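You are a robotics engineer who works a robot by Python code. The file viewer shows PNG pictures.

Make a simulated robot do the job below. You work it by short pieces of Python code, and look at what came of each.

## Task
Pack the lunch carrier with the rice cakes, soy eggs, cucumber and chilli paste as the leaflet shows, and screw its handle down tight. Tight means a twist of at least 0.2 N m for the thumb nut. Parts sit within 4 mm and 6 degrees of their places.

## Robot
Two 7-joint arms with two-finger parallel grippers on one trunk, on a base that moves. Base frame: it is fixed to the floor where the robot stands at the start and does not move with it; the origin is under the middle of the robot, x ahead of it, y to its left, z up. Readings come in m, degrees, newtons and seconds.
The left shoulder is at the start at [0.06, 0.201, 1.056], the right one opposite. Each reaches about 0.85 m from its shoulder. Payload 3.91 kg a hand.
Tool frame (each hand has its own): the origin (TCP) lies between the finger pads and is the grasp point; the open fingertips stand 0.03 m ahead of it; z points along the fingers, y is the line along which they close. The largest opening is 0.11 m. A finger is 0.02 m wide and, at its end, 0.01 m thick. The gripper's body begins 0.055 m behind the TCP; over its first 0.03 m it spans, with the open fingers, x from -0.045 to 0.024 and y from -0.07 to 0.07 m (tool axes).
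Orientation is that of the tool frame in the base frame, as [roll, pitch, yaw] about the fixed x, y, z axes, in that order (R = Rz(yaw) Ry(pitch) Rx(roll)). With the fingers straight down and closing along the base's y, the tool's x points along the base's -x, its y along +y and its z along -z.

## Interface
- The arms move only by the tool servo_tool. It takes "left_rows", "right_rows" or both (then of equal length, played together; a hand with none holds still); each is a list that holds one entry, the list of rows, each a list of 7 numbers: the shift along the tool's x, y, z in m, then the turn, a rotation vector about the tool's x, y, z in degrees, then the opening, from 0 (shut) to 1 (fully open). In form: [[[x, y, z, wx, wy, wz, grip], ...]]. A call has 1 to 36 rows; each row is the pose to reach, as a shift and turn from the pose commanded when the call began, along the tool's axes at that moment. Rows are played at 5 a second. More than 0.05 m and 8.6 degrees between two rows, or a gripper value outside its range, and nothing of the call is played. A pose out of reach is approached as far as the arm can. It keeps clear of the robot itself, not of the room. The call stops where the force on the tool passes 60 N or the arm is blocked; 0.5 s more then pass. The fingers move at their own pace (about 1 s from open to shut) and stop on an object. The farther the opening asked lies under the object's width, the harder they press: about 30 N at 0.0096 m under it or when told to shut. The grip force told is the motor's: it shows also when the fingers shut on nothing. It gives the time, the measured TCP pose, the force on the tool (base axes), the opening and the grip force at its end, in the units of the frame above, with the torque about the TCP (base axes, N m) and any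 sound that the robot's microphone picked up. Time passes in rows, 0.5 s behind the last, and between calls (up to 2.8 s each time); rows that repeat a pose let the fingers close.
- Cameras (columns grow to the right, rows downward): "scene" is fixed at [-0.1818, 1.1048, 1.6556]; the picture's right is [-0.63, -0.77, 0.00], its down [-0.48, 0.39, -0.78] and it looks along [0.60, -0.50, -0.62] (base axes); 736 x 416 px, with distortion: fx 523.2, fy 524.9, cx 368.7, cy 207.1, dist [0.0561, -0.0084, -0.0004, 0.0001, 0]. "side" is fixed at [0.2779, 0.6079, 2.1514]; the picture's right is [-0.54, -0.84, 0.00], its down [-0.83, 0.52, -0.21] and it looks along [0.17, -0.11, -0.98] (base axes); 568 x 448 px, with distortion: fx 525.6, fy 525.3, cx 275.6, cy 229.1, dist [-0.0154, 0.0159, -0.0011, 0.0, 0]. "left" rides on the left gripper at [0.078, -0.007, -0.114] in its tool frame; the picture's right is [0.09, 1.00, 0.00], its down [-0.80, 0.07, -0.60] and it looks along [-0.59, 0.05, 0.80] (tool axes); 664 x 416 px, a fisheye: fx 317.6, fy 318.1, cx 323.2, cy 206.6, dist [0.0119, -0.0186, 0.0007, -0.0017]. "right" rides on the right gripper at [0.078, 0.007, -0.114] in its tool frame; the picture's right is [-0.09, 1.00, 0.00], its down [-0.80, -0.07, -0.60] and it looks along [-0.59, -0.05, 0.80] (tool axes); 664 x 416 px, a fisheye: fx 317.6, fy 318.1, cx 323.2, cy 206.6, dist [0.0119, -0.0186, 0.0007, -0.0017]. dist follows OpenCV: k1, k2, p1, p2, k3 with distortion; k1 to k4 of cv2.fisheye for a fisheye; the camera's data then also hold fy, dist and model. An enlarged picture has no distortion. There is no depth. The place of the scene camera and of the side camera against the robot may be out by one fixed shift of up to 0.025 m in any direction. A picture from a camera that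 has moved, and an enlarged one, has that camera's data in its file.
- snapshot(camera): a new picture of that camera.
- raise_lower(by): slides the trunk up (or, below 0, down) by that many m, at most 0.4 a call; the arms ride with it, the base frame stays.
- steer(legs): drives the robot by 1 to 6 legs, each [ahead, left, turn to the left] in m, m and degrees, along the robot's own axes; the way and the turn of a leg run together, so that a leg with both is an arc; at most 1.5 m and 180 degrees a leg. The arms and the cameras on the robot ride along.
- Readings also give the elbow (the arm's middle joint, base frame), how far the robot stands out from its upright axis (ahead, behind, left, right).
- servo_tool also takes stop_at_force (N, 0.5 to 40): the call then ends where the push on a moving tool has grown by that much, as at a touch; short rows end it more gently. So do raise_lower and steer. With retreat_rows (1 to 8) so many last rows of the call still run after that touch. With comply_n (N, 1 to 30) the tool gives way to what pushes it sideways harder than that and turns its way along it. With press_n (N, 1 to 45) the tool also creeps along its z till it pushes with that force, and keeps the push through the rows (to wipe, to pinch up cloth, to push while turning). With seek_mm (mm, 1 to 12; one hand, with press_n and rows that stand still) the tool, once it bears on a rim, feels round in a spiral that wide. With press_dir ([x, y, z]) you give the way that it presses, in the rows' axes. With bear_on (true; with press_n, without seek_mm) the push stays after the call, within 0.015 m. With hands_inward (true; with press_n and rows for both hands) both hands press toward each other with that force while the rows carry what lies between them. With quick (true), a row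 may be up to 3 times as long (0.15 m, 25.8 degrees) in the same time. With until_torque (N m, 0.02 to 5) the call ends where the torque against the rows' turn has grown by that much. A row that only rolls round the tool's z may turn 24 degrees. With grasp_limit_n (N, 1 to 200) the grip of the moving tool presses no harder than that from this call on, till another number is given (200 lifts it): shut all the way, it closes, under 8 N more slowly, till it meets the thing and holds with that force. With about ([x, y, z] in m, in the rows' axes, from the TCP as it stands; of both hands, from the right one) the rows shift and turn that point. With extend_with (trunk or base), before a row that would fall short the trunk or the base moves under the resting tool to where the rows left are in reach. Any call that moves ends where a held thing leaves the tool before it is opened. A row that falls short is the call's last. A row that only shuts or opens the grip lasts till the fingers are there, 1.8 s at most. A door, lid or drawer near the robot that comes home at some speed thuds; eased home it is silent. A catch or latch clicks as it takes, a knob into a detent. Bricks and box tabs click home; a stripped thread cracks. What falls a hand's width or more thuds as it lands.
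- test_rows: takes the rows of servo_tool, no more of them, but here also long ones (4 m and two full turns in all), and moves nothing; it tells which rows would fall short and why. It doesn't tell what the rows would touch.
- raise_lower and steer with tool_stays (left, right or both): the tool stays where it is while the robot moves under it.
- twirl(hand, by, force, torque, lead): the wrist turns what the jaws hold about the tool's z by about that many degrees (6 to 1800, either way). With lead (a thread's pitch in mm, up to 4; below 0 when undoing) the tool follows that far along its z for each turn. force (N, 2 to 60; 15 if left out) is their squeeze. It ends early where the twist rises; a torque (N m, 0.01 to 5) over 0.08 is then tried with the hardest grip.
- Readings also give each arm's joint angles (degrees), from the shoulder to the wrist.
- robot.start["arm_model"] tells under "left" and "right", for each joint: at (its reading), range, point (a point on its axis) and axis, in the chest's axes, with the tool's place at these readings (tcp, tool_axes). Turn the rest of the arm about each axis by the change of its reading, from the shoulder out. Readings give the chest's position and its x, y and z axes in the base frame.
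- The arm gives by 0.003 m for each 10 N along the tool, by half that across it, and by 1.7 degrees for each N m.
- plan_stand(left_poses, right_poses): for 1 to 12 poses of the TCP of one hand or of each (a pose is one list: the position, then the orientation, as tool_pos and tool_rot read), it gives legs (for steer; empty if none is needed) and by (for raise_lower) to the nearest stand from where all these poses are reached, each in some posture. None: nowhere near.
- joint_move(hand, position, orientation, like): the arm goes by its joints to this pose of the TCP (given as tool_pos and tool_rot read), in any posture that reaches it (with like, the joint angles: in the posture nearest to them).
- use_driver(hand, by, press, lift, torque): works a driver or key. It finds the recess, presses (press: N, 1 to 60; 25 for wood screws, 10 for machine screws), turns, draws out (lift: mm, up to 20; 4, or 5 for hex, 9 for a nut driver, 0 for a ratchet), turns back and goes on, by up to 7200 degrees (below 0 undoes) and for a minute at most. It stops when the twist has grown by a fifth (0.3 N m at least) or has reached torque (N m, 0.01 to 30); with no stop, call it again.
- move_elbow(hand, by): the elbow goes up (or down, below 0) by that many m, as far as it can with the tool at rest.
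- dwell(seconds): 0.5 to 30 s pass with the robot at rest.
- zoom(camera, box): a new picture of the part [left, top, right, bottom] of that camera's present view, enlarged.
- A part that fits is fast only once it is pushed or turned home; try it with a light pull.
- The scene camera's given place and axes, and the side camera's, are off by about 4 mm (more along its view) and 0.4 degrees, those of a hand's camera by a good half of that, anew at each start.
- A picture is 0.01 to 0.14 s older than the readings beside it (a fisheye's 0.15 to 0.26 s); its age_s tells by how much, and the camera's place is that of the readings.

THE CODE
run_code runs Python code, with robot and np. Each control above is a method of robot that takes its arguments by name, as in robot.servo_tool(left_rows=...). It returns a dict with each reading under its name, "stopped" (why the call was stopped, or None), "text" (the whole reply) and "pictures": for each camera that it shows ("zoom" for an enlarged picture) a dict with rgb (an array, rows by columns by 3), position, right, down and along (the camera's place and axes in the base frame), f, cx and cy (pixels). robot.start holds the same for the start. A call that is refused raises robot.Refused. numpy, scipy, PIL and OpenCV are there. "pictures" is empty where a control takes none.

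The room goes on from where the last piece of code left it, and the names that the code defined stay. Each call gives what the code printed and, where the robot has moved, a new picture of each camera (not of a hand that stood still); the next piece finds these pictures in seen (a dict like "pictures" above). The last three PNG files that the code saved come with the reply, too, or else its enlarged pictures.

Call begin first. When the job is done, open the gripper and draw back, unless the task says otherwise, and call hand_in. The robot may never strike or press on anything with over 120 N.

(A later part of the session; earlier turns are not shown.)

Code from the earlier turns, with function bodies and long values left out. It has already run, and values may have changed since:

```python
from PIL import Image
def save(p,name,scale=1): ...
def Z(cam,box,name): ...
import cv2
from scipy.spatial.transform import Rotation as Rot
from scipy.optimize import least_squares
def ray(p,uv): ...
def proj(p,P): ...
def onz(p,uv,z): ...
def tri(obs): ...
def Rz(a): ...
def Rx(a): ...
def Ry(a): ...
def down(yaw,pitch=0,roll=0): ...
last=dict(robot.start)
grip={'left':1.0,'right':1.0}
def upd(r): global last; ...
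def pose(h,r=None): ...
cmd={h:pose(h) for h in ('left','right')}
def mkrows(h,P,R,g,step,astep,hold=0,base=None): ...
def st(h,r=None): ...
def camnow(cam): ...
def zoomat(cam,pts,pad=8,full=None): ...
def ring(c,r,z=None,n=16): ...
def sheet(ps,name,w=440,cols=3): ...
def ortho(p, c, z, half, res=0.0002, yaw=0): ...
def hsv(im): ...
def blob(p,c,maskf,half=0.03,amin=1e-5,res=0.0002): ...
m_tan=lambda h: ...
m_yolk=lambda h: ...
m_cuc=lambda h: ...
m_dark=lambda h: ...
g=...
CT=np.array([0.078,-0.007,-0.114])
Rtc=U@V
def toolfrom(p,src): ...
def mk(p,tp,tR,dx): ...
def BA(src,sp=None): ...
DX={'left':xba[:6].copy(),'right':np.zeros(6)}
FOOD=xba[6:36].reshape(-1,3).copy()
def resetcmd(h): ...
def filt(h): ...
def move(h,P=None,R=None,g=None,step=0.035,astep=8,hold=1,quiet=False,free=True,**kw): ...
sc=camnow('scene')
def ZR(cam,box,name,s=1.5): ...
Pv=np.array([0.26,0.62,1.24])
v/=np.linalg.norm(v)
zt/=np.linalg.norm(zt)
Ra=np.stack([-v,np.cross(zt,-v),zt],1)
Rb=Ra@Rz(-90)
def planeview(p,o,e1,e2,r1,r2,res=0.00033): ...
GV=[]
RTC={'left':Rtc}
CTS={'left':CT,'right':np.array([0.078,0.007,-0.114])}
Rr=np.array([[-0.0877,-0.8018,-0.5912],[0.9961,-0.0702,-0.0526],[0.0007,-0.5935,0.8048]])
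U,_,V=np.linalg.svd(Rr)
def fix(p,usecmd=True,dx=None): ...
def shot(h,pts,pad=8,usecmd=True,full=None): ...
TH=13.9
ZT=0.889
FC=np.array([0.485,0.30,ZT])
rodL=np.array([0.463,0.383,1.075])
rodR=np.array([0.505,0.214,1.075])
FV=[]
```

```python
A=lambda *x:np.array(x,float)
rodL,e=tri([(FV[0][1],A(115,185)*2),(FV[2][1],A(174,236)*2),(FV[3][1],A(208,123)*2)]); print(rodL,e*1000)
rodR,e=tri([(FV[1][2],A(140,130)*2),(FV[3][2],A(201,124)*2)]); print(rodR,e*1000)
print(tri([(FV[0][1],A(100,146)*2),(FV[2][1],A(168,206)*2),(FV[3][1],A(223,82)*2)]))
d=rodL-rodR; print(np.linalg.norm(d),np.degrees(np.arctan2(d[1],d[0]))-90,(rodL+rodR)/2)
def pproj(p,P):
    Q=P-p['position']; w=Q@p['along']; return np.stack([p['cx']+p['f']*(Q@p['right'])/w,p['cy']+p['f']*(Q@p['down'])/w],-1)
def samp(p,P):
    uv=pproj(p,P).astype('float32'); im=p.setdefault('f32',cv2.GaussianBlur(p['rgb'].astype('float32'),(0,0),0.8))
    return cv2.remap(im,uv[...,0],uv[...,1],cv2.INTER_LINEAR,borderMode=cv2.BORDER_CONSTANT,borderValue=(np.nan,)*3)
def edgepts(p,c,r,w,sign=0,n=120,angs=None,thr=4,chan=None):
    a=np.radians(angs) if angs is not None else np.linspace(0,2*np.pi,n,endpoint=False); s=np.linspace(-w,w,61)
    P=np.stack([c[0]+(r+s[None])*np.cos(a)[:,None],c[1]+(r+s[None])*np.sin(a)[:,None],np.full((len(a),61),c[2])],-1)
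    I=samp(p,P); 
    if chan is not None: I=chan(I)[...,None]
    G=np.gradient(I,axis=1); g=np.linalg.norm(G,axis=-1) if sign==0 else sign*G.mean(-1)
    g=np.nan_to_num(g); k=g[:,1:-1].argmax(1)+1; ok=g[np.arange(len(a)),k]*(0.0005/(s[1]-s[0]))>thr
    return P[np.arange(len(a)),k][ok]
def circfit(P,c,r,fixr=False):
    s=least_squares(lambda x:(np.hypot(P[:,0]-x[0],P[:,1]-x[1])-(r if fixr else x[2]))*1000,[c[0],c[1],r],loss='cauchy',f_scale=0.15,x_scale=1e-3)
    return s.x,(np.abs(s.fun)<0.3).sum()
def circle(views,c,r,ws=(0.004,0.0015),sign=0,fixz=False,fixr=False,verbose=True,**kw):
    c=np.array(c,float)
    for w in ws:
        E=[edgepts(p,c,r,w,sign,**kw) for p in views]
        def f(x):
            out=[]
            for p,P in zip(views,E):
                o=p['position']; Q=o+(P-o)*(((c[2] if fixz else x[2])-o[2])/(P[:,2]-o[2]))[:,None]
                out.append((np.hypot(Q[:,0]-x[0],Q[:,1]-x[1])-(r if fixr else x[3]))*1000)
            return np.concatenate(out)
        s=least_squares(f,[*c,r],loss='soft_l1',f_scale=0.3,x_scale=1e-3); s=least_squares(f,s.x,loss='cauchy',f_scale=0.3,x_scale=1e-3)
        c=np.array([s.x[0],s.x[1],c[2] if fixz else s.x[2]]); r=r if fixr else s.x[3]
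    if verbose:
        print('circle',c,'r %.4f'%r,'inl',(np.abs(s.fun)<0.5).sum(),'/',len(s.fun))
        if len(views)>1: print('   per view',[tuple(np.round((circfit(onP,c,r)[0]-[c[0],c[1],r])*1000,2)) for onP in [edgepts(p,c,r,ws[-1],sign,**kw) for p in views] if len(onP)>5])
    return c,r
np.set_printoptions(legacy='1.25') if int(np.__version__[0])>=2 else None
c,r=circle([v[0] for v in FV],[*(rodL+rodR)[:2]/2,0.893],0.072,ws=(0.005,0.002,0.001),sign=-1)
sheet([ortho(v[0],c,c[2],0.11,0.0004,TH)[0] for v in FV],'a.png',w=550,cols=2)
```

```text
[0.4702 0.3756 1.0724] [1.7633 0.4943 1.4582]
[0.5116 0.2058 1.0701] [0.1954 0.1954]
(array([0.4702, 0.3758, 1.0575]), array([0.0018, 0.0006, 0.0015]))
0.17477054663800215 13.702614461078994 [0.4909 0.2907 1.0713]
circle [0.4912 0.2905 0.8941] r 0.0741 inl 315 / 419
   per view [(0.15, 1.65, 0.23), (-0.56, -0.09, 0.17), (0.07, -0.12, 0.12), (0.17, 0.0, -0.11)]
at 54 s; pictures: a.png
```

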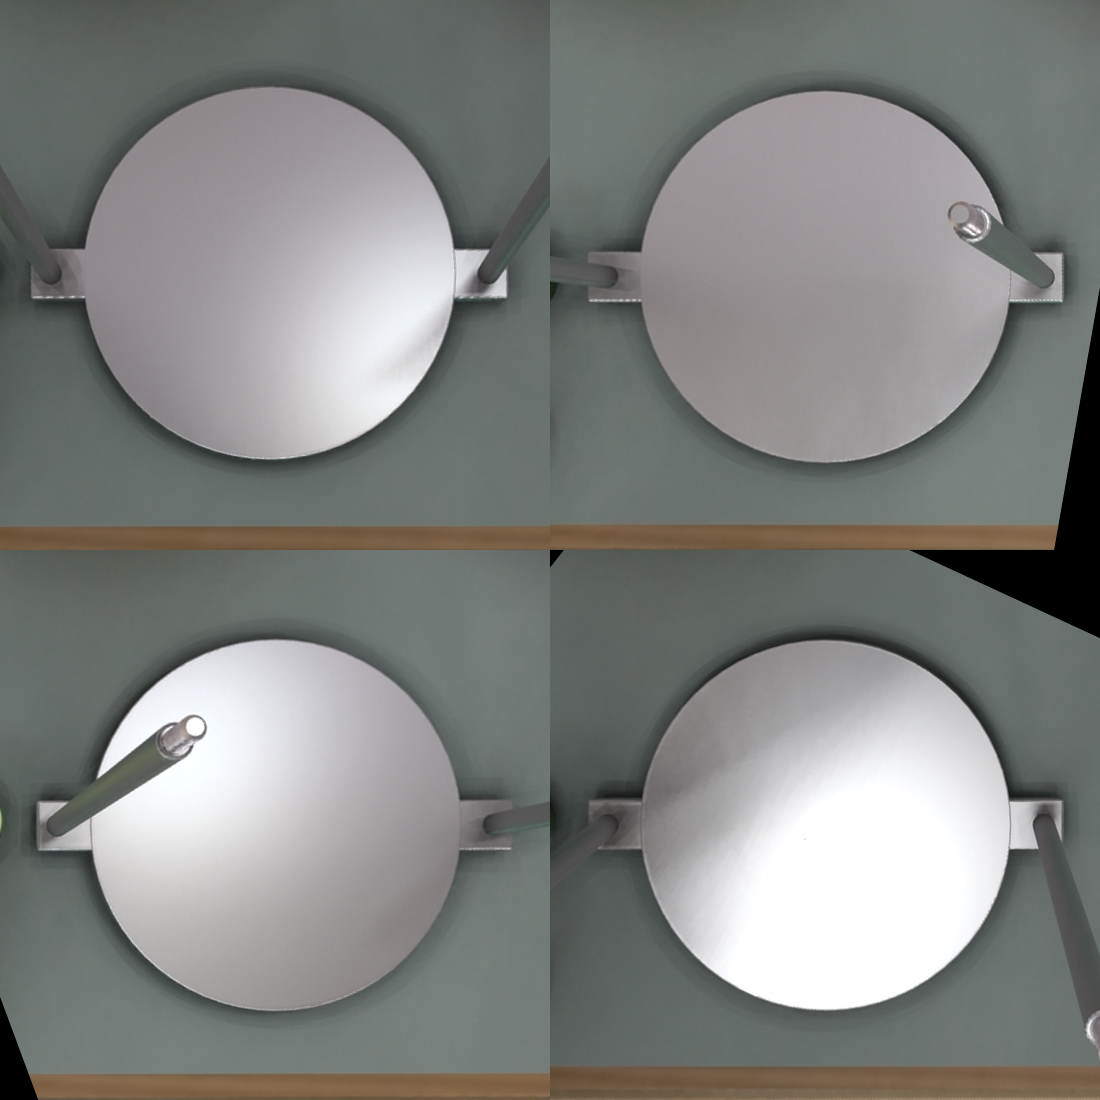

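```python
FC=A(0.4911,0.2906,0.894); FA=13.8
def T(u,v,z=0,a=None): return Rz(TH if a is None else a)@A(u,v,z)
def look(h,P,yaw,pts,pad=8,hold=3):
    move(h,P,yaw,hold=hold,quiet=True); r=upd(robot.dwell(seconds=0.6))
    return shot(h,pts,pad)
move('left',[0.50,0.42,1.17],TH+40)
GC=A(0.612,0.595,0.94); GVW=[]
for yaw,P in [(TH+60,GC+T(-0.04,-0.07,0.17)),(TH,GC+T(-0.04,0,0.17)),(TH-45,GC+T(-0.09,0.01,0.17))]:
    GVW.append(look('left',P,yaw,np.r_[ring(GC,0.1),ring(GC,0.075,ZT)],pad=2)); st('left')
sheet(GVW,'a.png',w=664,cols=2)
```

```text
!! off by [ 0.0292 -0.121  -0.0021]
left t 54.8 p [0.5292 0.299  1.1679] yaw 148.3 z [ 0.0033  0.0021 -1.    ] F [0.2, 0.5, 0.1] T [-0.02, -0.01, -0.01] gap 0.1099 gf 0.0 stop None
!! off by [-0.165  -0.1327 -0.0017]
left t 57.1 p [0.425  0.3847 1.1083] yaw 168.5 z [ 0.0024  0.0031 -1.    ] F [0.4, -0.1, 0.4] T [0.01, 0.0, -0.03] gap 0.1099 gf 0.0 stop None
!! off by [-0.1914 -0.2173 -0.0045]
left t 59.4 p [0.3819 0.368  1.1055] yaw 131.1 z [ 0.0074 -0.0005 -1.    ] F [0.0, 0.5, 0.2] T [0.01, 0.01, -0.02] gap 0.1099 gf 0.0 stop None
!! off by [-0.1413 -0.2159 -0.0036]
left t 60.6 p [0.381  0.3673 1.1064] yaw 131.1 z [ 0.0085 -0.0018 -1.    ] F [0.4, 0.0, -0.2] T [-0.01, -0.01, 0.02] gap 0.1099 gf 0.0 stop None
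at 61 s; pictures: scene, left, side, a.png
```

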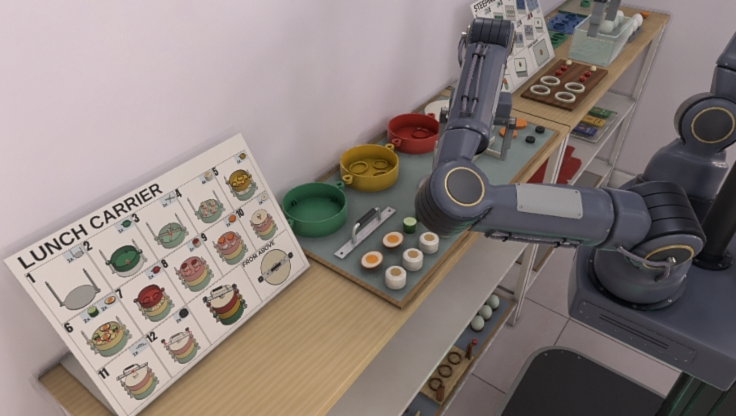

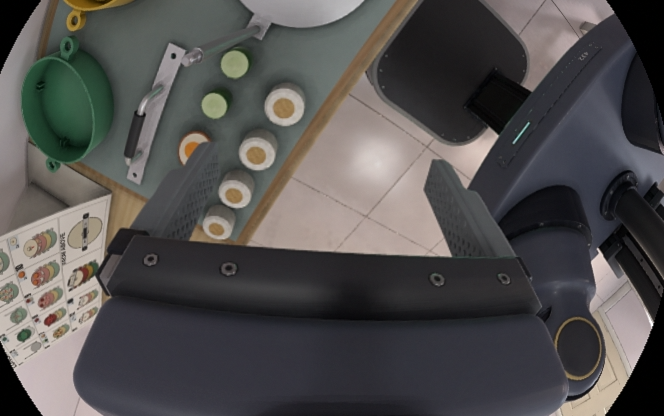

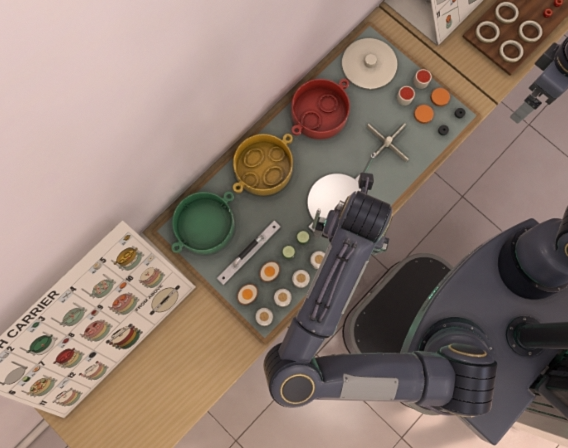

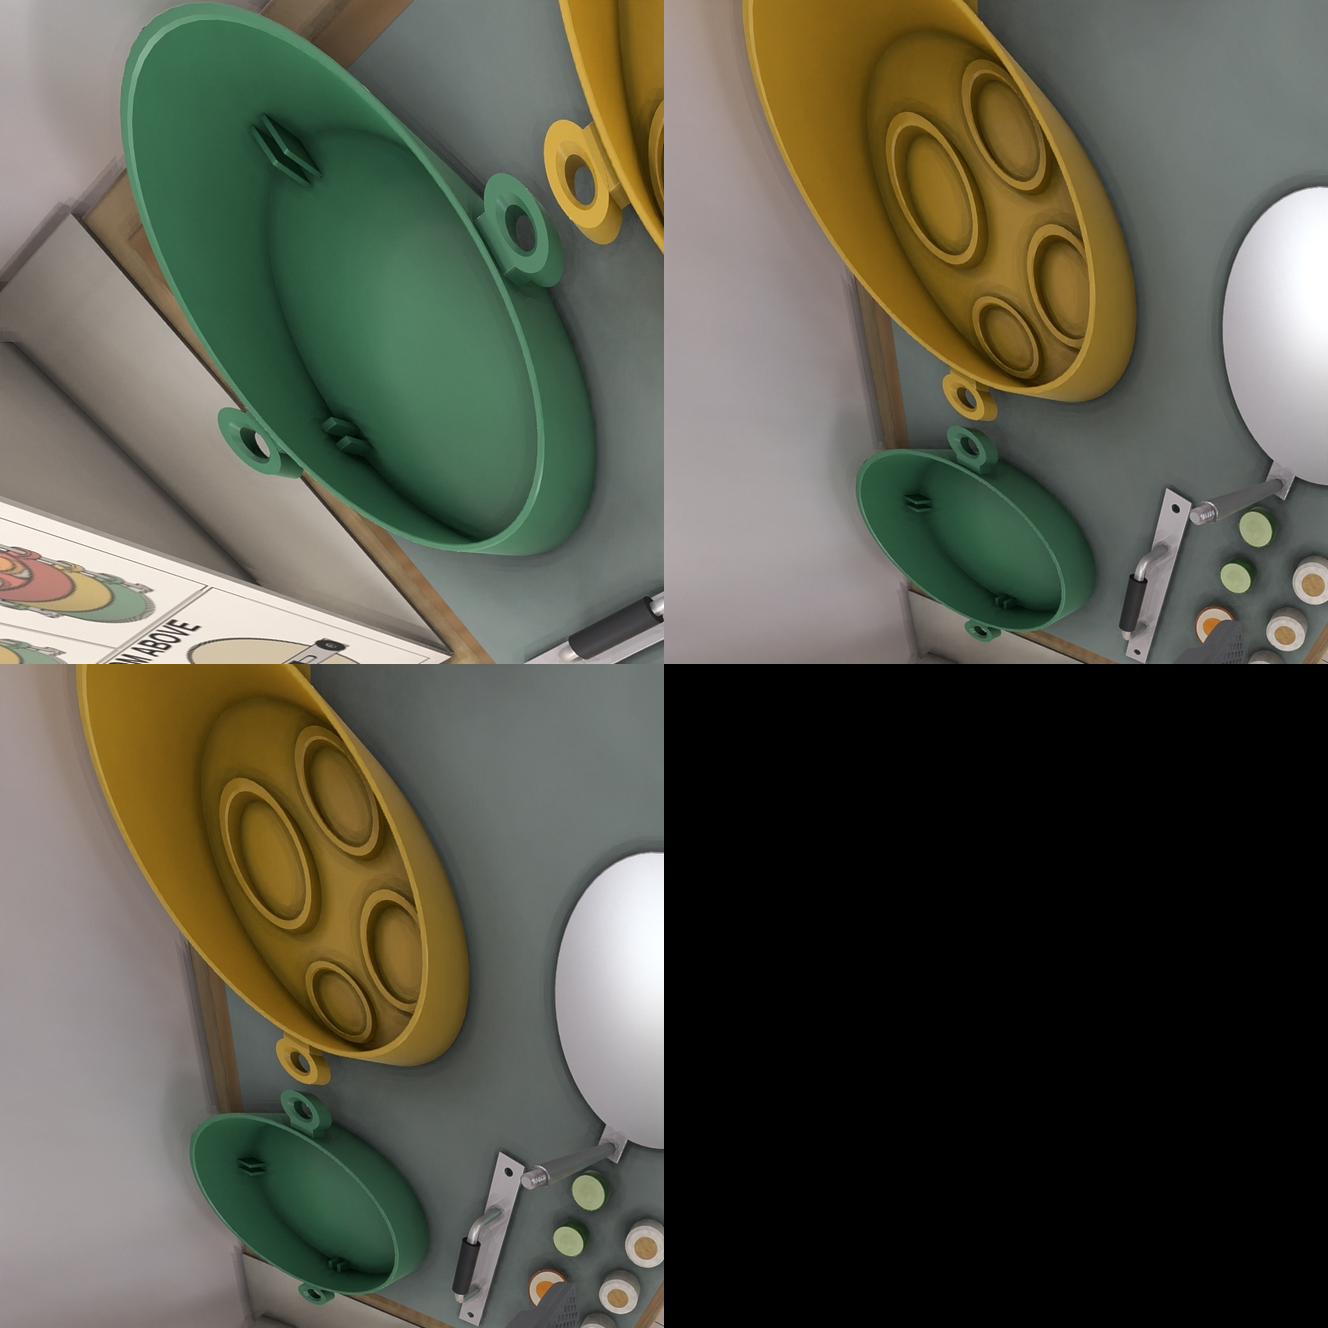

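```python
print(last['text'])
resetcmd('left')
rows=mkrows('left',cmd['left'][0]+[0,0,0.08],cmd['left'][1],1,0.02,8)
r=robot.test_rows(left_rows=[rows]); print(r)
rows=mkrows('left',cmd['left'][0]+[0,0,0.08],down(30),1,0.02,8)
r=robot.test_rows(left_rows=[rows]); print(r)
```

```text
time_s: 60.6
left_tool_pos: [0.381, 0.3673, 1.1064]
left_tool_rot: [-179.7, -0.4, -48.9]
left_force: [0.4, 0.0, -0.2]
left_mean force: [0.19, 0.12, -0.19]
left_torque: [-0.01, -0.01, 0.02]
left_finger_gap: 0.1099
left_grasp_force: 0.0
left_joint angles: [35.7, 64.8, 103.5, 103.6, -69.2, 114.8, -172.3]
left_elbow: [0.2206, 0.6037, 1.1771]
right_tool_pos: [0.41, -0.0633, 1.2494]
right_tool_rot: [180.0, -0.1, -166.2]
right_force: [-0.2, 0.1, 0.2]
right_mean force: [-0.23, 0.05, -0.31]
right_torque: [0.0, 0.0, -0.01]
right_finger_gap: 0.1099
right_grasp_force: 0.1
right_joint angles: [-10.7, -6.5, 0.6, 93.4, -19.7, 96.7, 9.6]
right_elbow: [0.1243, -0.1873, 1.4195]
trunk travel left (down, up): [-0.55, 0.04]
robot x, y, heading: [0.0244, 0.1213, 14.0]
stands out: [0.473, 0.287, 0.493, 0.39]
chest position: [0.0262, 0.1232, 1.1058]
chest axes: [[0.971, 0.239, -0.0015], [-0.239, 0.971, 0.0], [0.0014, 0.0004, 1.0]]
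{'stopped': None, 'text': 'left hand would fall short: row 1, 2, 3, 4 (row 1: joint 6, 7 at its end (1 is at the shoulder); short by 0.009 m and 0.0 degrees; another posture of the arm reaches the last pose; with extend_with the robot looks for a place from which the rows are in reach)', 'left hand would fall short': 'row 1, 2, 3, 4 (row 1: joint 6, 7 at its end (1 is at the shoulder); short by 0.009 m and 0.0 degrees; another posture of the arm reaches the last pose; with extend_with the robot looks for a place from which the rows are in reach)', 'pictures': {}}
{'stopped': None, 'text': 'left hand would fall short: row 1, 2, 3, 4, 5, 6, 7, 8, 9, 10, 11, 12, 13 (row 1: joint 6, 7 at its end (1 is at the shoulder); short by 0.006 m and 8.0 degrees; another posture of the arm reaches the last pose; with extend_with the robot looks for a place from which the rows are in reach)', 'left hand would fall short': 'row 1, 2, 3, 4, 5, 6, 7, 8, 9, 10, 11, 12, 13 (row 1: joint 6, 7 at its end (1 is at the shoulder); short by 0.006 m and 8.0 degrees; another posture of the arm reaches the last pose; with extend_with the robot looks for a place from which the rows are in reach)', 'pictures': {}}
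at 61 s; pictures: scene, side
```

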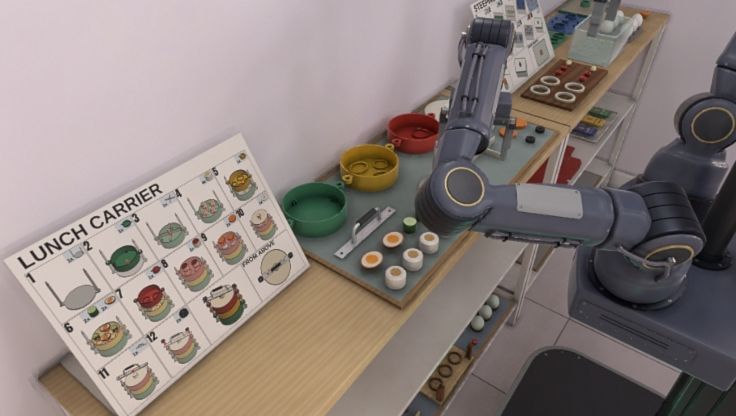

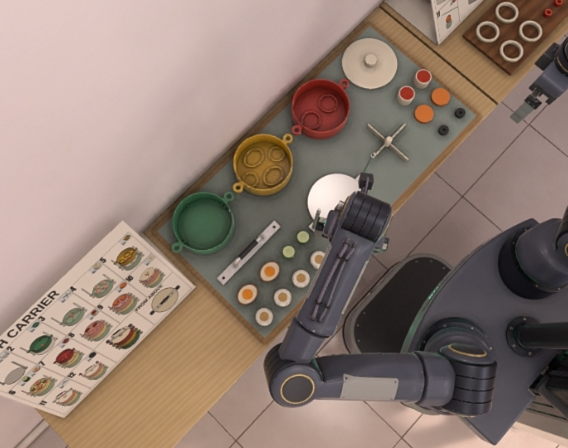

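```python
class Halt(Exception): pass
def yawof(R): 
    # heading of the hand, unwrapped about the middle of the wrist's range
    y=np.degrees(np.arctan2(-R[0,1],R[1,1])); return y
YC={'left':28.,'right':0.}
def unw(h,y): return (y-YC[h]+180)%360-180+YC[h]
def move(h,P=None,R=None,g=None,step=0.035,astep=8,hold=1,quiet=False,free=True,nowrap=False,tol=0.006,**kw):
    if P is None: P=cmd[h][0]
    if R is None: R=cmd[h][1]
    if np.isscalar(R): R=down(R)
    if g is None: g=grip[h]
    P=np.array(P,float); p0,Rr=cmd[h]
    if np.linalg.norm(p0-pose(h)[0])>0.012: raise Halt('tracked pose is off')
    dy=unw(h,yawof(R))-unw(h,yawof(Rr))
    rows=mkrows(h,P,R,g,step,astep,hold)
    if (abs(dy)>150 and not nowrap) or len(rows)>36:
        if abs(dy)>150 and not nowrap: Rm=Rz(dy/2)@Rr
        else: Rm=Rr@Rot.from_rotvec(Rot.from_matrix(Rr.T@R).as_rotvec()/2).as_matrix()
        r=move(h,(p0+P)/2,Rm,g,step,astep,0,True,False,nowrap,0.02,**kw)
        if r['stopped']: return r
        return move(h,P,R,g,step,astep,hold,quiet,free,nowrap,tol,**kw)
    t=robot.test_rows(**{h+'_rows':[rows]})
    if 'fall short' in t['text']: raise Halt(t['text'])
    r=upd(robot.servo_tool(**{h+'_rows':[rows]},**kw)); grip[h]=g
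    if r['stopped']:
        resetcmd(h); st(h)
        if not any(k in kw for k in ('stop_at_force','until_torque')): raise Halt(r['text'])
        return r
    cmd[h]=(P,R)
    if 'press_n' in kw or 'comply_n' in kw: resetcmd(h)
    elif np.linalg.norm(pose(h)[0]-P)>tol or 'short' in r['text']:
        resetcmd(h); raise Halt(r['text'])
    elif free and hold: filt(h)
    if not quiet: st(h)
    return r
for dy,dz in ((20,0.0),(20,0.01),(40,0.03),(60,0.06)):
    rows=mkrows('left',cmd['left'][0]+[0,0,dz],down(131+dy),1,0.02,8); print(dy,robot.test_rows(left_rows=[rows])['text'])
```

```text
20 every row is in reach
20 every row is in reach
40 every row is in reach
60 every row is in reach
at 61 s; pictures: scene, side
```

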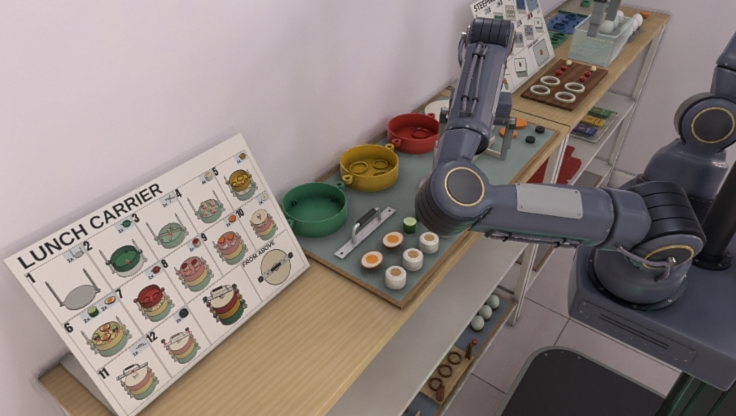

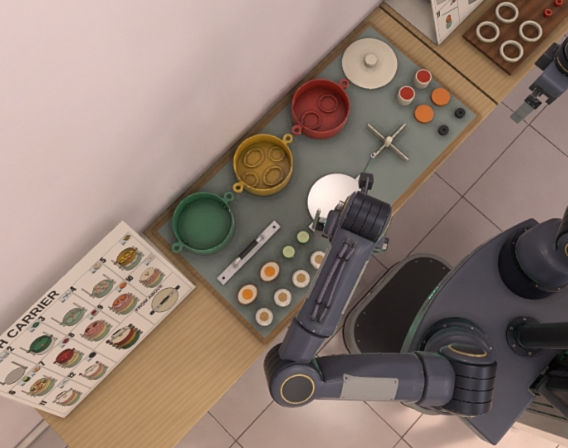

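```python
move('left',cmd['left'][0]+[0,0,0.05],191,nowrap=True); print(last['left_joint angles'],last['left_elbow'])
move('left',[0.38,0.40,1.18],280,nowrap=True); print(last['left_joint angles'],last['left_elbow'])
move('left',[0.38,0.42,1.18],TH,nowrap=True); print(last['left_joint angles'],last['left_elbow'])
```

```text
left t 62.9 p [0.3826 0.3663 1.1567] yaw -169.2 z [-0.0068  0.0076 -0.9999] F [0.0, 0.0, -0.6] T [0.03, -0.01, 0.0] gap 0.1099 gf 0.0 stop None
[35.0, 38.6, 86.2, 96.7, -50.2, 99.6, -127.0] [0.1536, 0.5715, 1.312]
left t 65.8 p [0.379  0.3984 1.1802] yaw -80.2 z [-0.0037  0.0011 -1.    ] F [0.1, 0.4, 0.1] T [0.0, 0.01, 0.0] gap 0.1099 gf 0.1 stop None
[34.4, 22.1, 68.9, 93.0, -36.9, 91.9, -55.8] [0.0959, 0.5251, 1.3766]
left t 69.0 p [0.382  0.4188 1.1791] yaw 13.9 z [ 0.0017  0.0004 -1.    ] F [0.1, 0.7, -0.5] T [-0.02, -0.01, 0.01] gap 0.1099 gf 0.0 stop None
[25.2, 15.3, 49.4, 91.9, -29.9, 87.4, 28.0] [0.0793, 0.4951, 1.3983]
at 69 s; pictures: scene, left, side
```

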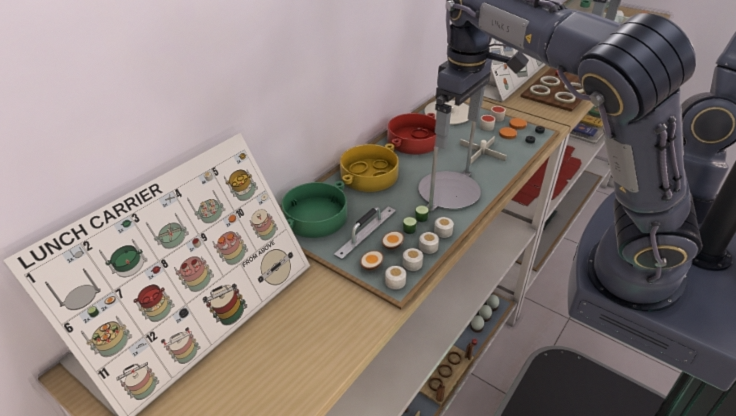

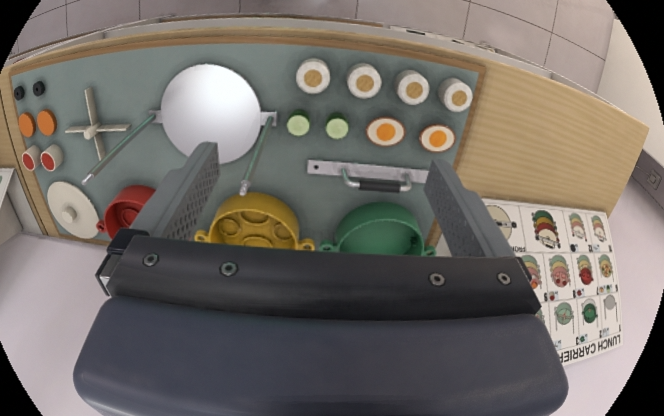

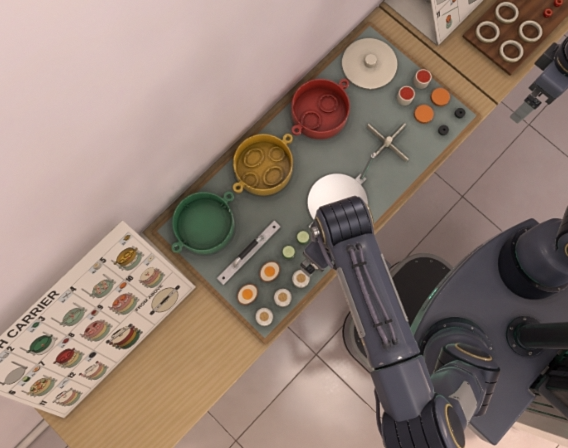

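```python
YC['left']=8.
upd(robot.dwell(seconds=0.6))
p=shot('left',ring(FC,0.1)); circle([p],FC,0.0741,ws=(0.004,0.001),sign=-1,fixz=True)
p=shot('left',FOOD,pad=25)
for j in range(8):
    b=blob(p,FOOD[j],g[j][2],0.025,amin=1e-4); print(j,None if b is None else (b[1]-FOOD[j])*1000)
move('left',[0.50,0.50,1.17],TH+40)
GVW=[]
for yaw,P in [(TH+60,GC+T(-0.04,-0.07,0.17)),(TH,GC+T(-0.04,0,0.17)),(TH-45,GC+T(-0.09,0.01,0.17))]:
    GVW.append(look('left',P,yaw,np.r_[ring(GC,0.1),ring(GC,0.075,ZT)],pad=2)); st('left'); print(last['left_joint angles'])
sheet(GVW,'a.png',w=664,cols=2)
```

```text
circle [0.4931 0.2904 0.894 ] r 0.0744 inl 105 / 111
0 [ 0.3548 -0.7049  0.    ]
1 [ 0.1999 -0.6146 -0.    ]
2 [ 0.0644 -0.5711 -0.    ]
3 [-0.0427 -0.545  -0.    ]
4 [ 0.4963 -0.6078 -0.    ]
5 [ 0.3681 -0.5377  0.    ]
6 [ 0.228  -0.4908  0.    ]
7 [ 0.0576 -0.4815 -0.    ]
left t 71.5 p [0.5022 0.5005 1.1691] yaw 54.2 z [-0.002  -0.0028 -1.    ] F [-0.3, 0.2, 0.8] T [-0.03, 0.03, 0.0] gap 0.1099 gf 0.0 stop None
left t 73.6 p [0.5896 0.5185 1.1075] yaw 73.9 z [ 0.0026  0.0029 -1.    ] F [-0.2, -0.1, 0.1] T [-0.01, -0.01, 0.02] gap 0.1099 gf 0.1 stop None
[6.5, 54.7, 30.5, 35.9, -44.6, 96.5, 69.1]
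left t 76.6 p [0.5741 0.5855 1.1111] yaw 13.9 z [-0.0004  0.0017 -1.    ] F [0.5, -0.5, 0.3] T [0.0, -0.03, 0.0] gap 0.1099 gf 0.0 stop None
[11.8, 56.1, 33.6, 28.3, -48.0, 99.9, 0.3]
left t 79.1 p [0.5231 0.5829 1.1093] yaw -31.2 z [ 0.0003  0.0039 -1.    ] F [0.2, 1.8, -0.4] T [0.0, -0.03, 0.02] gap 0.1099 gf 0.1 stop None
[23.2, 46.0, 42.7, 51.7, -49.2, 93.9, -37.0]
at 79 s; pictures: scene, left, side, a.png
```

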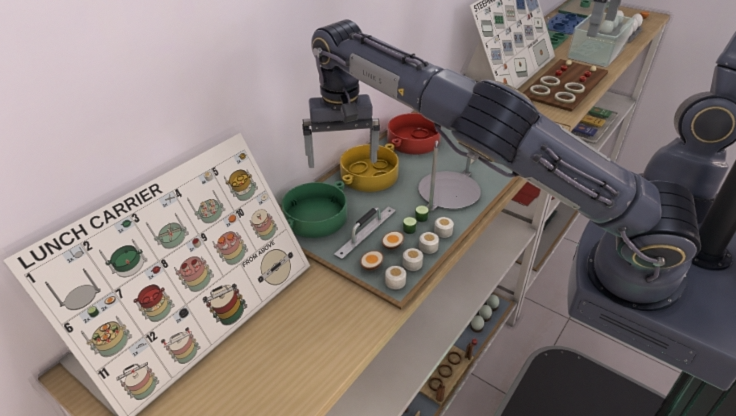

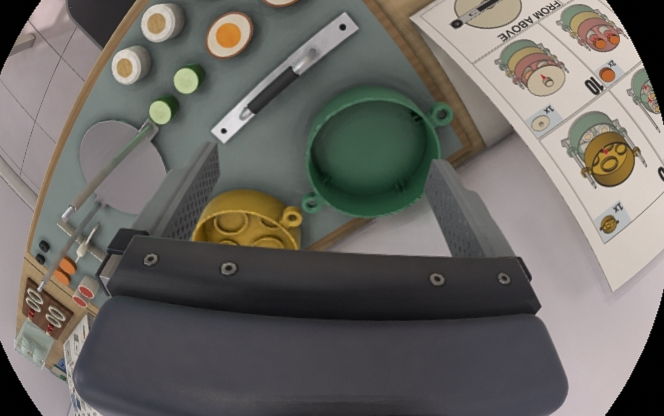

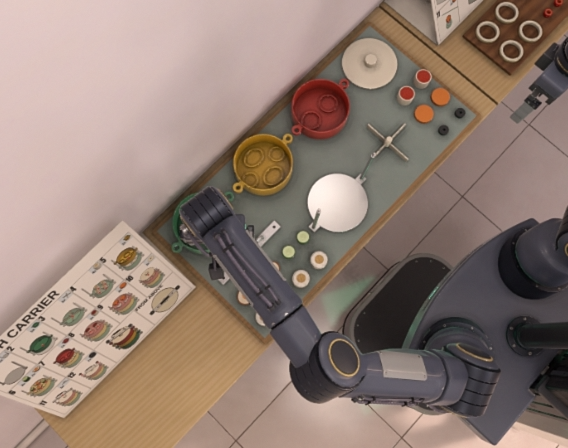

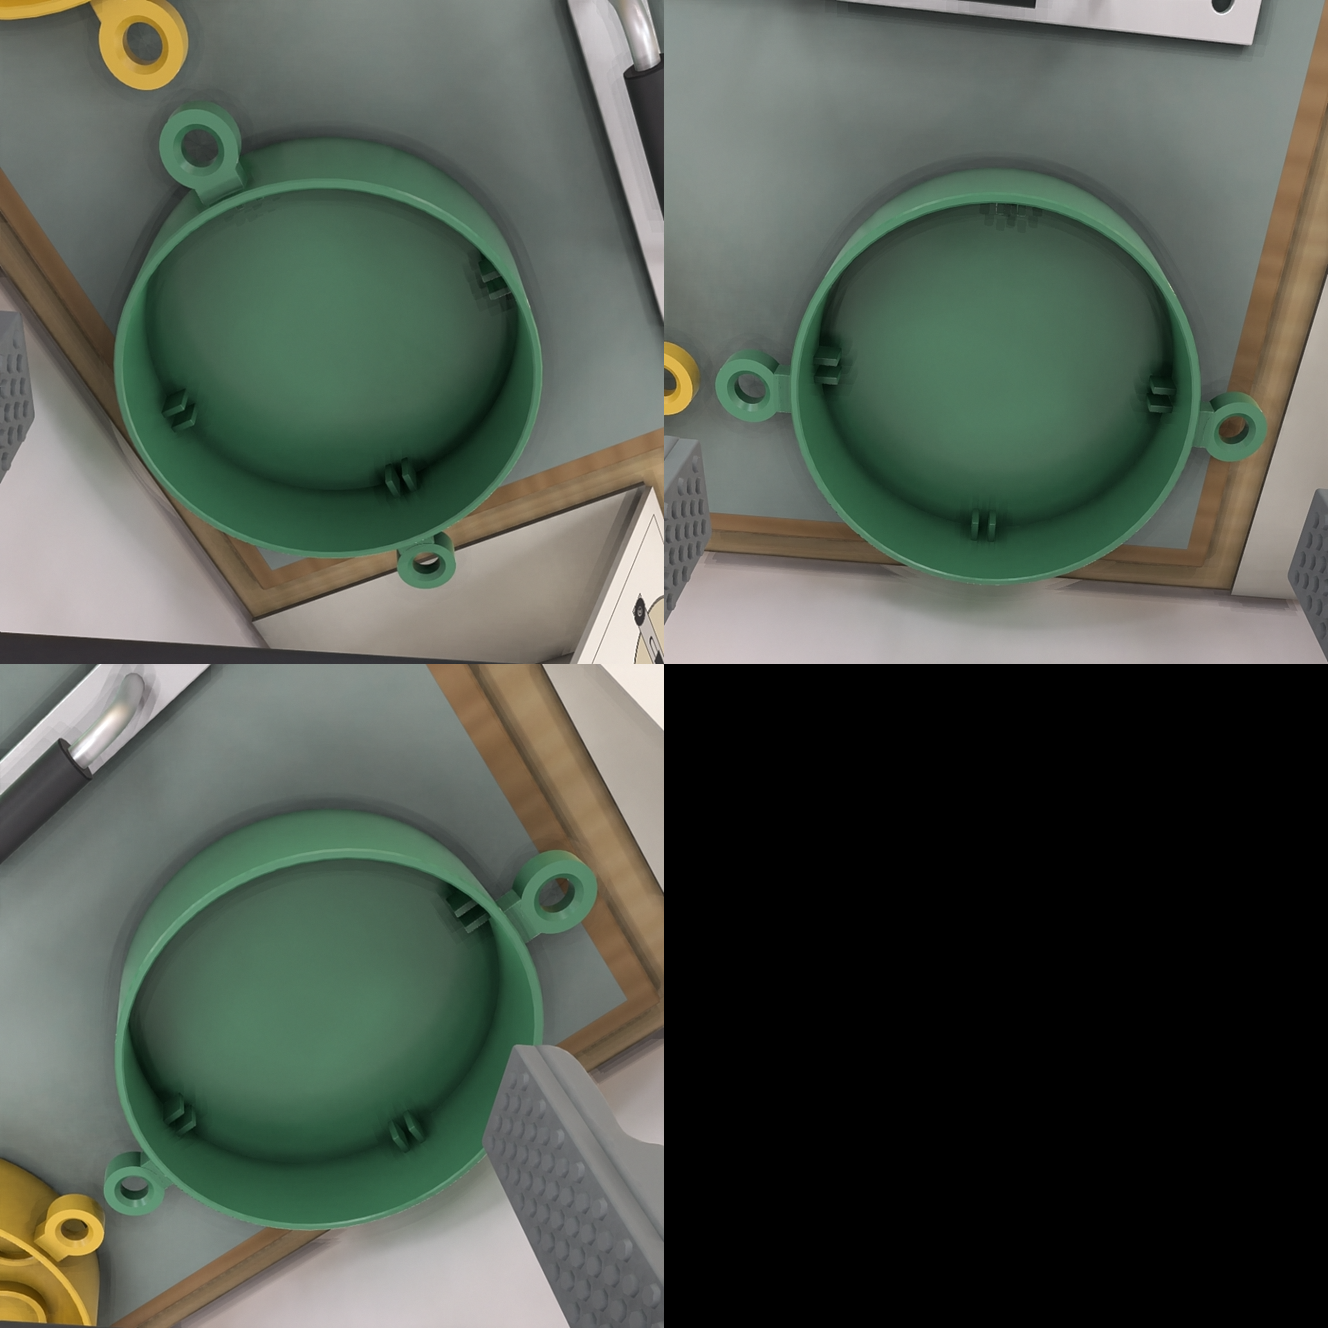

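```python
e1,e=tri([(GVW[0],(197,150)),(GVW[1],(747-664,390)),(GVW[2],(133,1187-664))]); print(e1,e)
e2,e=tri([(GVW[0],(426,566)),(GVW[1],(1238-664,432)),(GVW[2],(557,895-664))]); print(e2,e)
GC=(e1+e2)/2; print(GC,np.linalg.norm(e1-e2))
gr=lambda I:I[...,1]-I[...,0]
ce1,_=circle(GVW,e1,0.012,ws=(0.0015,0.0008),thr=1.5); ce2,_=circle(GVW,e2,0.012,ws=(0.0015,0.0008),thr=1.5)
ci,ri=circle(GVW,GC+[0,0,0.002],0.0695,ws=(0.003,0.001),sign=1,thr=1.5)
def grid(im,half,res,step=0.01):
    im=im.copy(); hx,hy=(half,half) if np.isscalar(half) else half
    for k in range(-int(hy/step),int(hy/step)+1):
        j=int(round((hy+k*step)/res)); 
        if 0<=j<im.shape[1]: im[:,j]=(im[:,j]*0.7+np.array([70,70,70] if k else [76,0,76])).astype('uint8')
    for k in range(-int(hx/step),int(hx/step)+1):
        j=int(round((hx+k*step)/res)); 
        if 0<=j<im.shape[0]: im[j]=(im[j]*0.7+np.array([70,70,70] if k else [76,0,76])).astype('uint8')
    return im
d=ce2-ce1; GA=np.degrees(np.arctan2(d[1],d[0]))-90; print(GA,np.linalg.norm(d),(ce1+ce2)/2)
Image.fromarray(grid(ortho(GVW[1],ci,ci[2],(0.085,0.105),0.0002,GA)[0],(0.085,0.105),0.0002)).save('a.png')
Image.fromarray(grid(ortho(GVW[1],ci,0.905,(0.085,0.105),0.0002,GA)[0],(0.085,0.105),0.0002)).save('b.png')
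```

```text
[0.638  0.5117 0.9276] [0.0005 0.0011 0.0007]
[0.5954 0.6821 0.9285] [0.0002 0.0003 0.0002]
[0.6167 0.5969 0.9281] 0.17569707824553135
circle [0.6372 0.5116 0.93  ] r 0.0115 inl 258 / 360
   per view [(-0.02, 0.03, 0.01), (-0.07, -0.24, -0.02), (0.44, 0.68, -0.06)]
circle [0.5954 0.6808 0.93  ] r 0.0115 inl 267 / 360
   per view [(-0.17, -0.03, -0.02), (0.0, -0.12, -0.04), (0.28, 0.78, 0.03)]
circle [0.6162 0.5961 0.9334] r 0.0691 inl 267 / 357
   per view [(-0.08, -0.03, -0.0), (0.04, -0.2, -0.01), (0.37, 0.94, 0.04)]
13.906942004721358 0.1742584119915323 [0.6163 0.5962 0.93  ]
at 79 s; pictures: a.png, b.png
```

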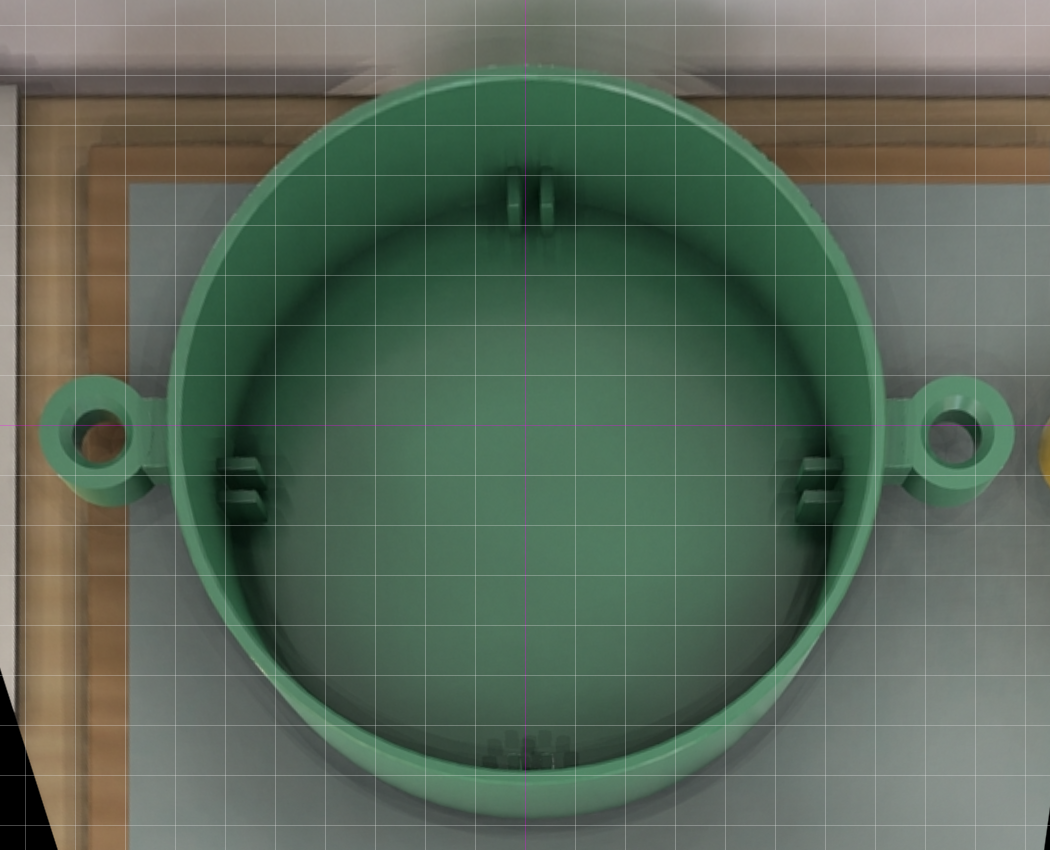

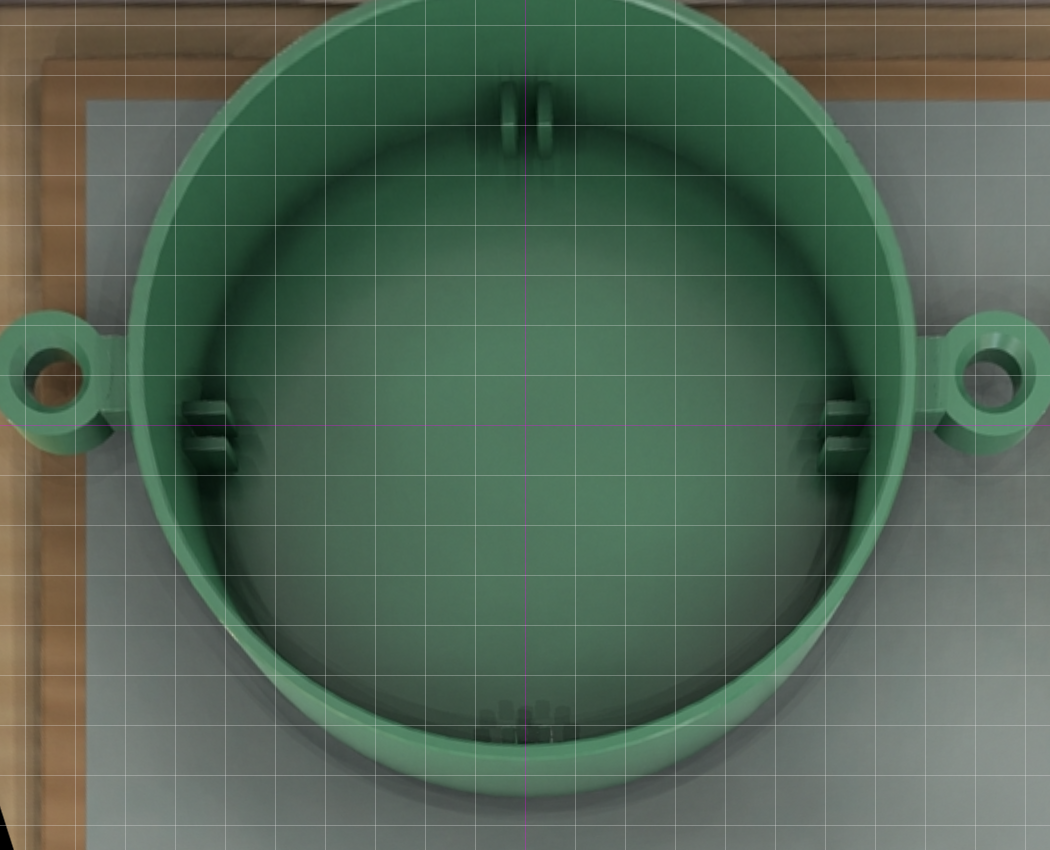

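```python
GC=A(0.6163,0.5962,0.9334); GA=13.9
Pt=T(0.657,0.30)
move('left',[0.55,0.50,1.12],TH+90,g=0.0); print(last['left_joint angles'])
move('left',[Pt[0],Pt[1],1.0],TH+90)
move('left',[Pt[0],Pt[1],0.930],TH+90,step=0.02)
r=move('left',[Pt[0],Pt[1],0.912],step=0.001,stop_at_force=3); print(r['text'][:400])
r=upd(robot.dwell(seconds=1)); st('left'); print(r['left_mean force'])
```

```text
left t 82.9 p [0.5511 0.5003 1.1212] yaw 104.0 z [-0.0034 -0.0008 -1.    ] F [0.2, -0.5, 0.5] T [0.01, -0.02, 0.03] gap 0.0 gf 22.0 stop None
[6.3, 44.4, 23.4, 52.1, -35.8, 90.4, 102.8]
left t 84.4 p [0.5702 0.4489 1.0002] yaw 103.8 z [-0.0038  0.0009 -1.    ] F [0.8, 0.1, -0.2] T [0.0, 0.0, -0.01] gap 0.0 gf 21.8 stop None
left t 85.7 p [0.5649 0.4485 0.9287] yaw 103.9 z [-0.0038  0.0009 -1.    ] F [-0.5, -1.0, 0.5] T [0.01, -0.01, 0.04] gap 0.0 gf 21.9 stop None
left t 89.2 p [0.5658 0.448  0.9179] yaw 103.9 z [-0.0038  0.0009 -1.    ] F [0.1, -0.7, -0.2] T [0.0, 0.01, 0.0] gap 0.0 gf 21.8 stop stopped in row 15 (left hand): the force on the tool changed by as much as was asked; the commanded pose now lies on the row's line, as far along as the tool got
time_s: 89.2
left_tool_pos: [0.5658, 0.448, 0.9179]
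left_tool_rot: [179.8, 0.1, -76.1]
left_force: [0.1, -0.7, -0.2]
left_torque: [0.0, 0.01, 0.0]
left_finger_gap: 0.0
left_grasp_force: 21.8
left_joint angles: [8.2, 58.1, 19.7, 67.1, -41.5, 64.4, 113.8]
left_elbow: [0.2837, 0.4986, 1.256]
right_tool_pos: [0.4101, -0.0635, 1.2493]
right_tool_rot: [180.0, -0.1, -166.2]
right_force: [-0.1, -0.2, -0.6
left t 90.2 p [0.5658 0.448  0.9181] yaw 103.9 z [-0.0038  0.0009 -1.    ] F [1.6, -0.4, -0.3] T [-0.03, -0.02, 0.02] gap 0.0 gf 22.1 stop None
[0.0, -0.28, -0.16]
at 90 s; pictures: scene, left, side
```

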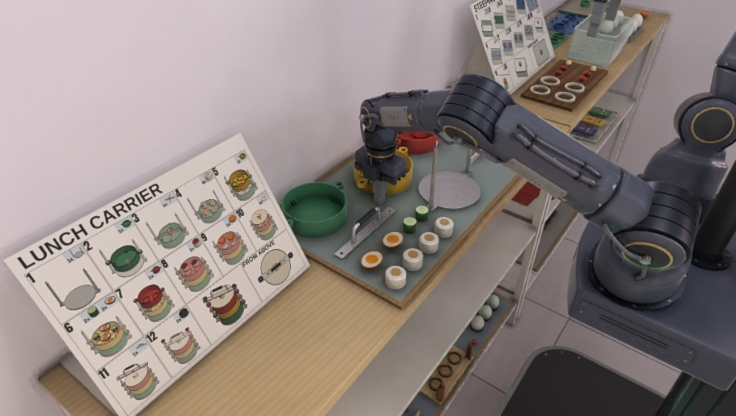

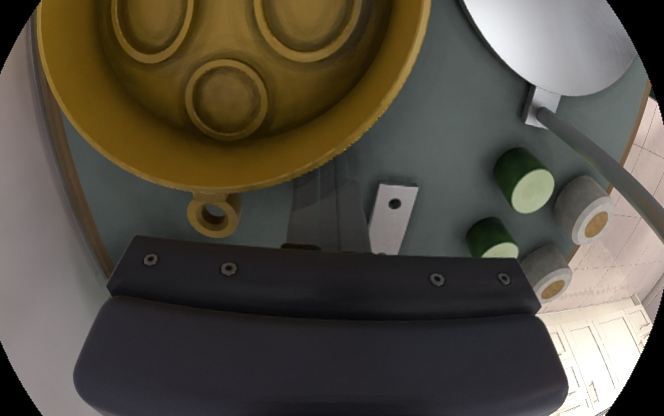

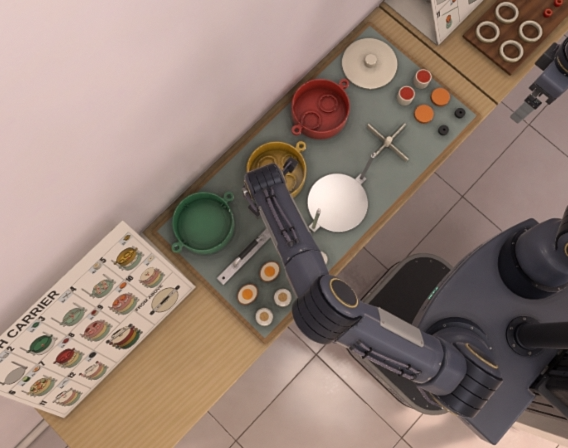

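```python
Z('side',[200,100,380,260],'a.png'); Z('scene',[310,110,470,240],'b.png')
f=camnow('left'); f['cam']='left'; f['cmd']=cmd['left']; f['meas']=pose('left'); f=fix(f)
Image.fromarray(grid(ortho(f,[0.60,0.41],0.9334,0.12,0.0003,TH)[0],0.12,0.0003)).save('c.png')
print(last['text'])
```

```text
time_s: 90.2
left_tool_pos: [0.5658, 0.448, 0.9181]
left_tool_rot: [179.8, 0.1, -76.1]
left_force: [1.6, -0.4, -0.3]
left_mean force: [0.0, -0.28, -0.16]
left_torque: [-0.03, -0.02, 0.02]
left_finger_gap: 0.0
left_grasp_force: 22.1
left_joint angles: [8.2, 58.1, 19.7, 67.1, -41.5, 64.4, 113.8]
left_elbow: [0.2837, 0.4986, 1.256]
right_tool_pos: [0.41, -0.0635, 1.2494]
right_tool_rot: [180.0, -0.1, -166.2]
right_force: [-0.7, -0.3, -0.1]
right_mean force: [-0.07, -0.11, -0.19]
right_torque: [-0.05, -0.01, 0.04]
right_finger_gap: 0.1099
right_grasp_force: 0.1
right_joint angles: [-10.7, -6.5, 0.6, 93.4, -19.7, 96.8, 9.6]
right_elbow: [0.1242, -0.1899, 1.4143]
trunk travel left (down, up): [-0.549, 0.041]
robot x, y, heading: [0.0244, 0.1213, 14.0]
stands out: [0.659, 0.287, 0.378, 0.39]
chest position: [0.0269, 0.1221, 1.1042]
chest axes: [[0.971, 0.239, -0.0019], [-0.239, 0.971, 0.0002], [0.0018, 0.0003, 1.0]]
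at 90 s; pictures: a.png, b.png, c.png
```

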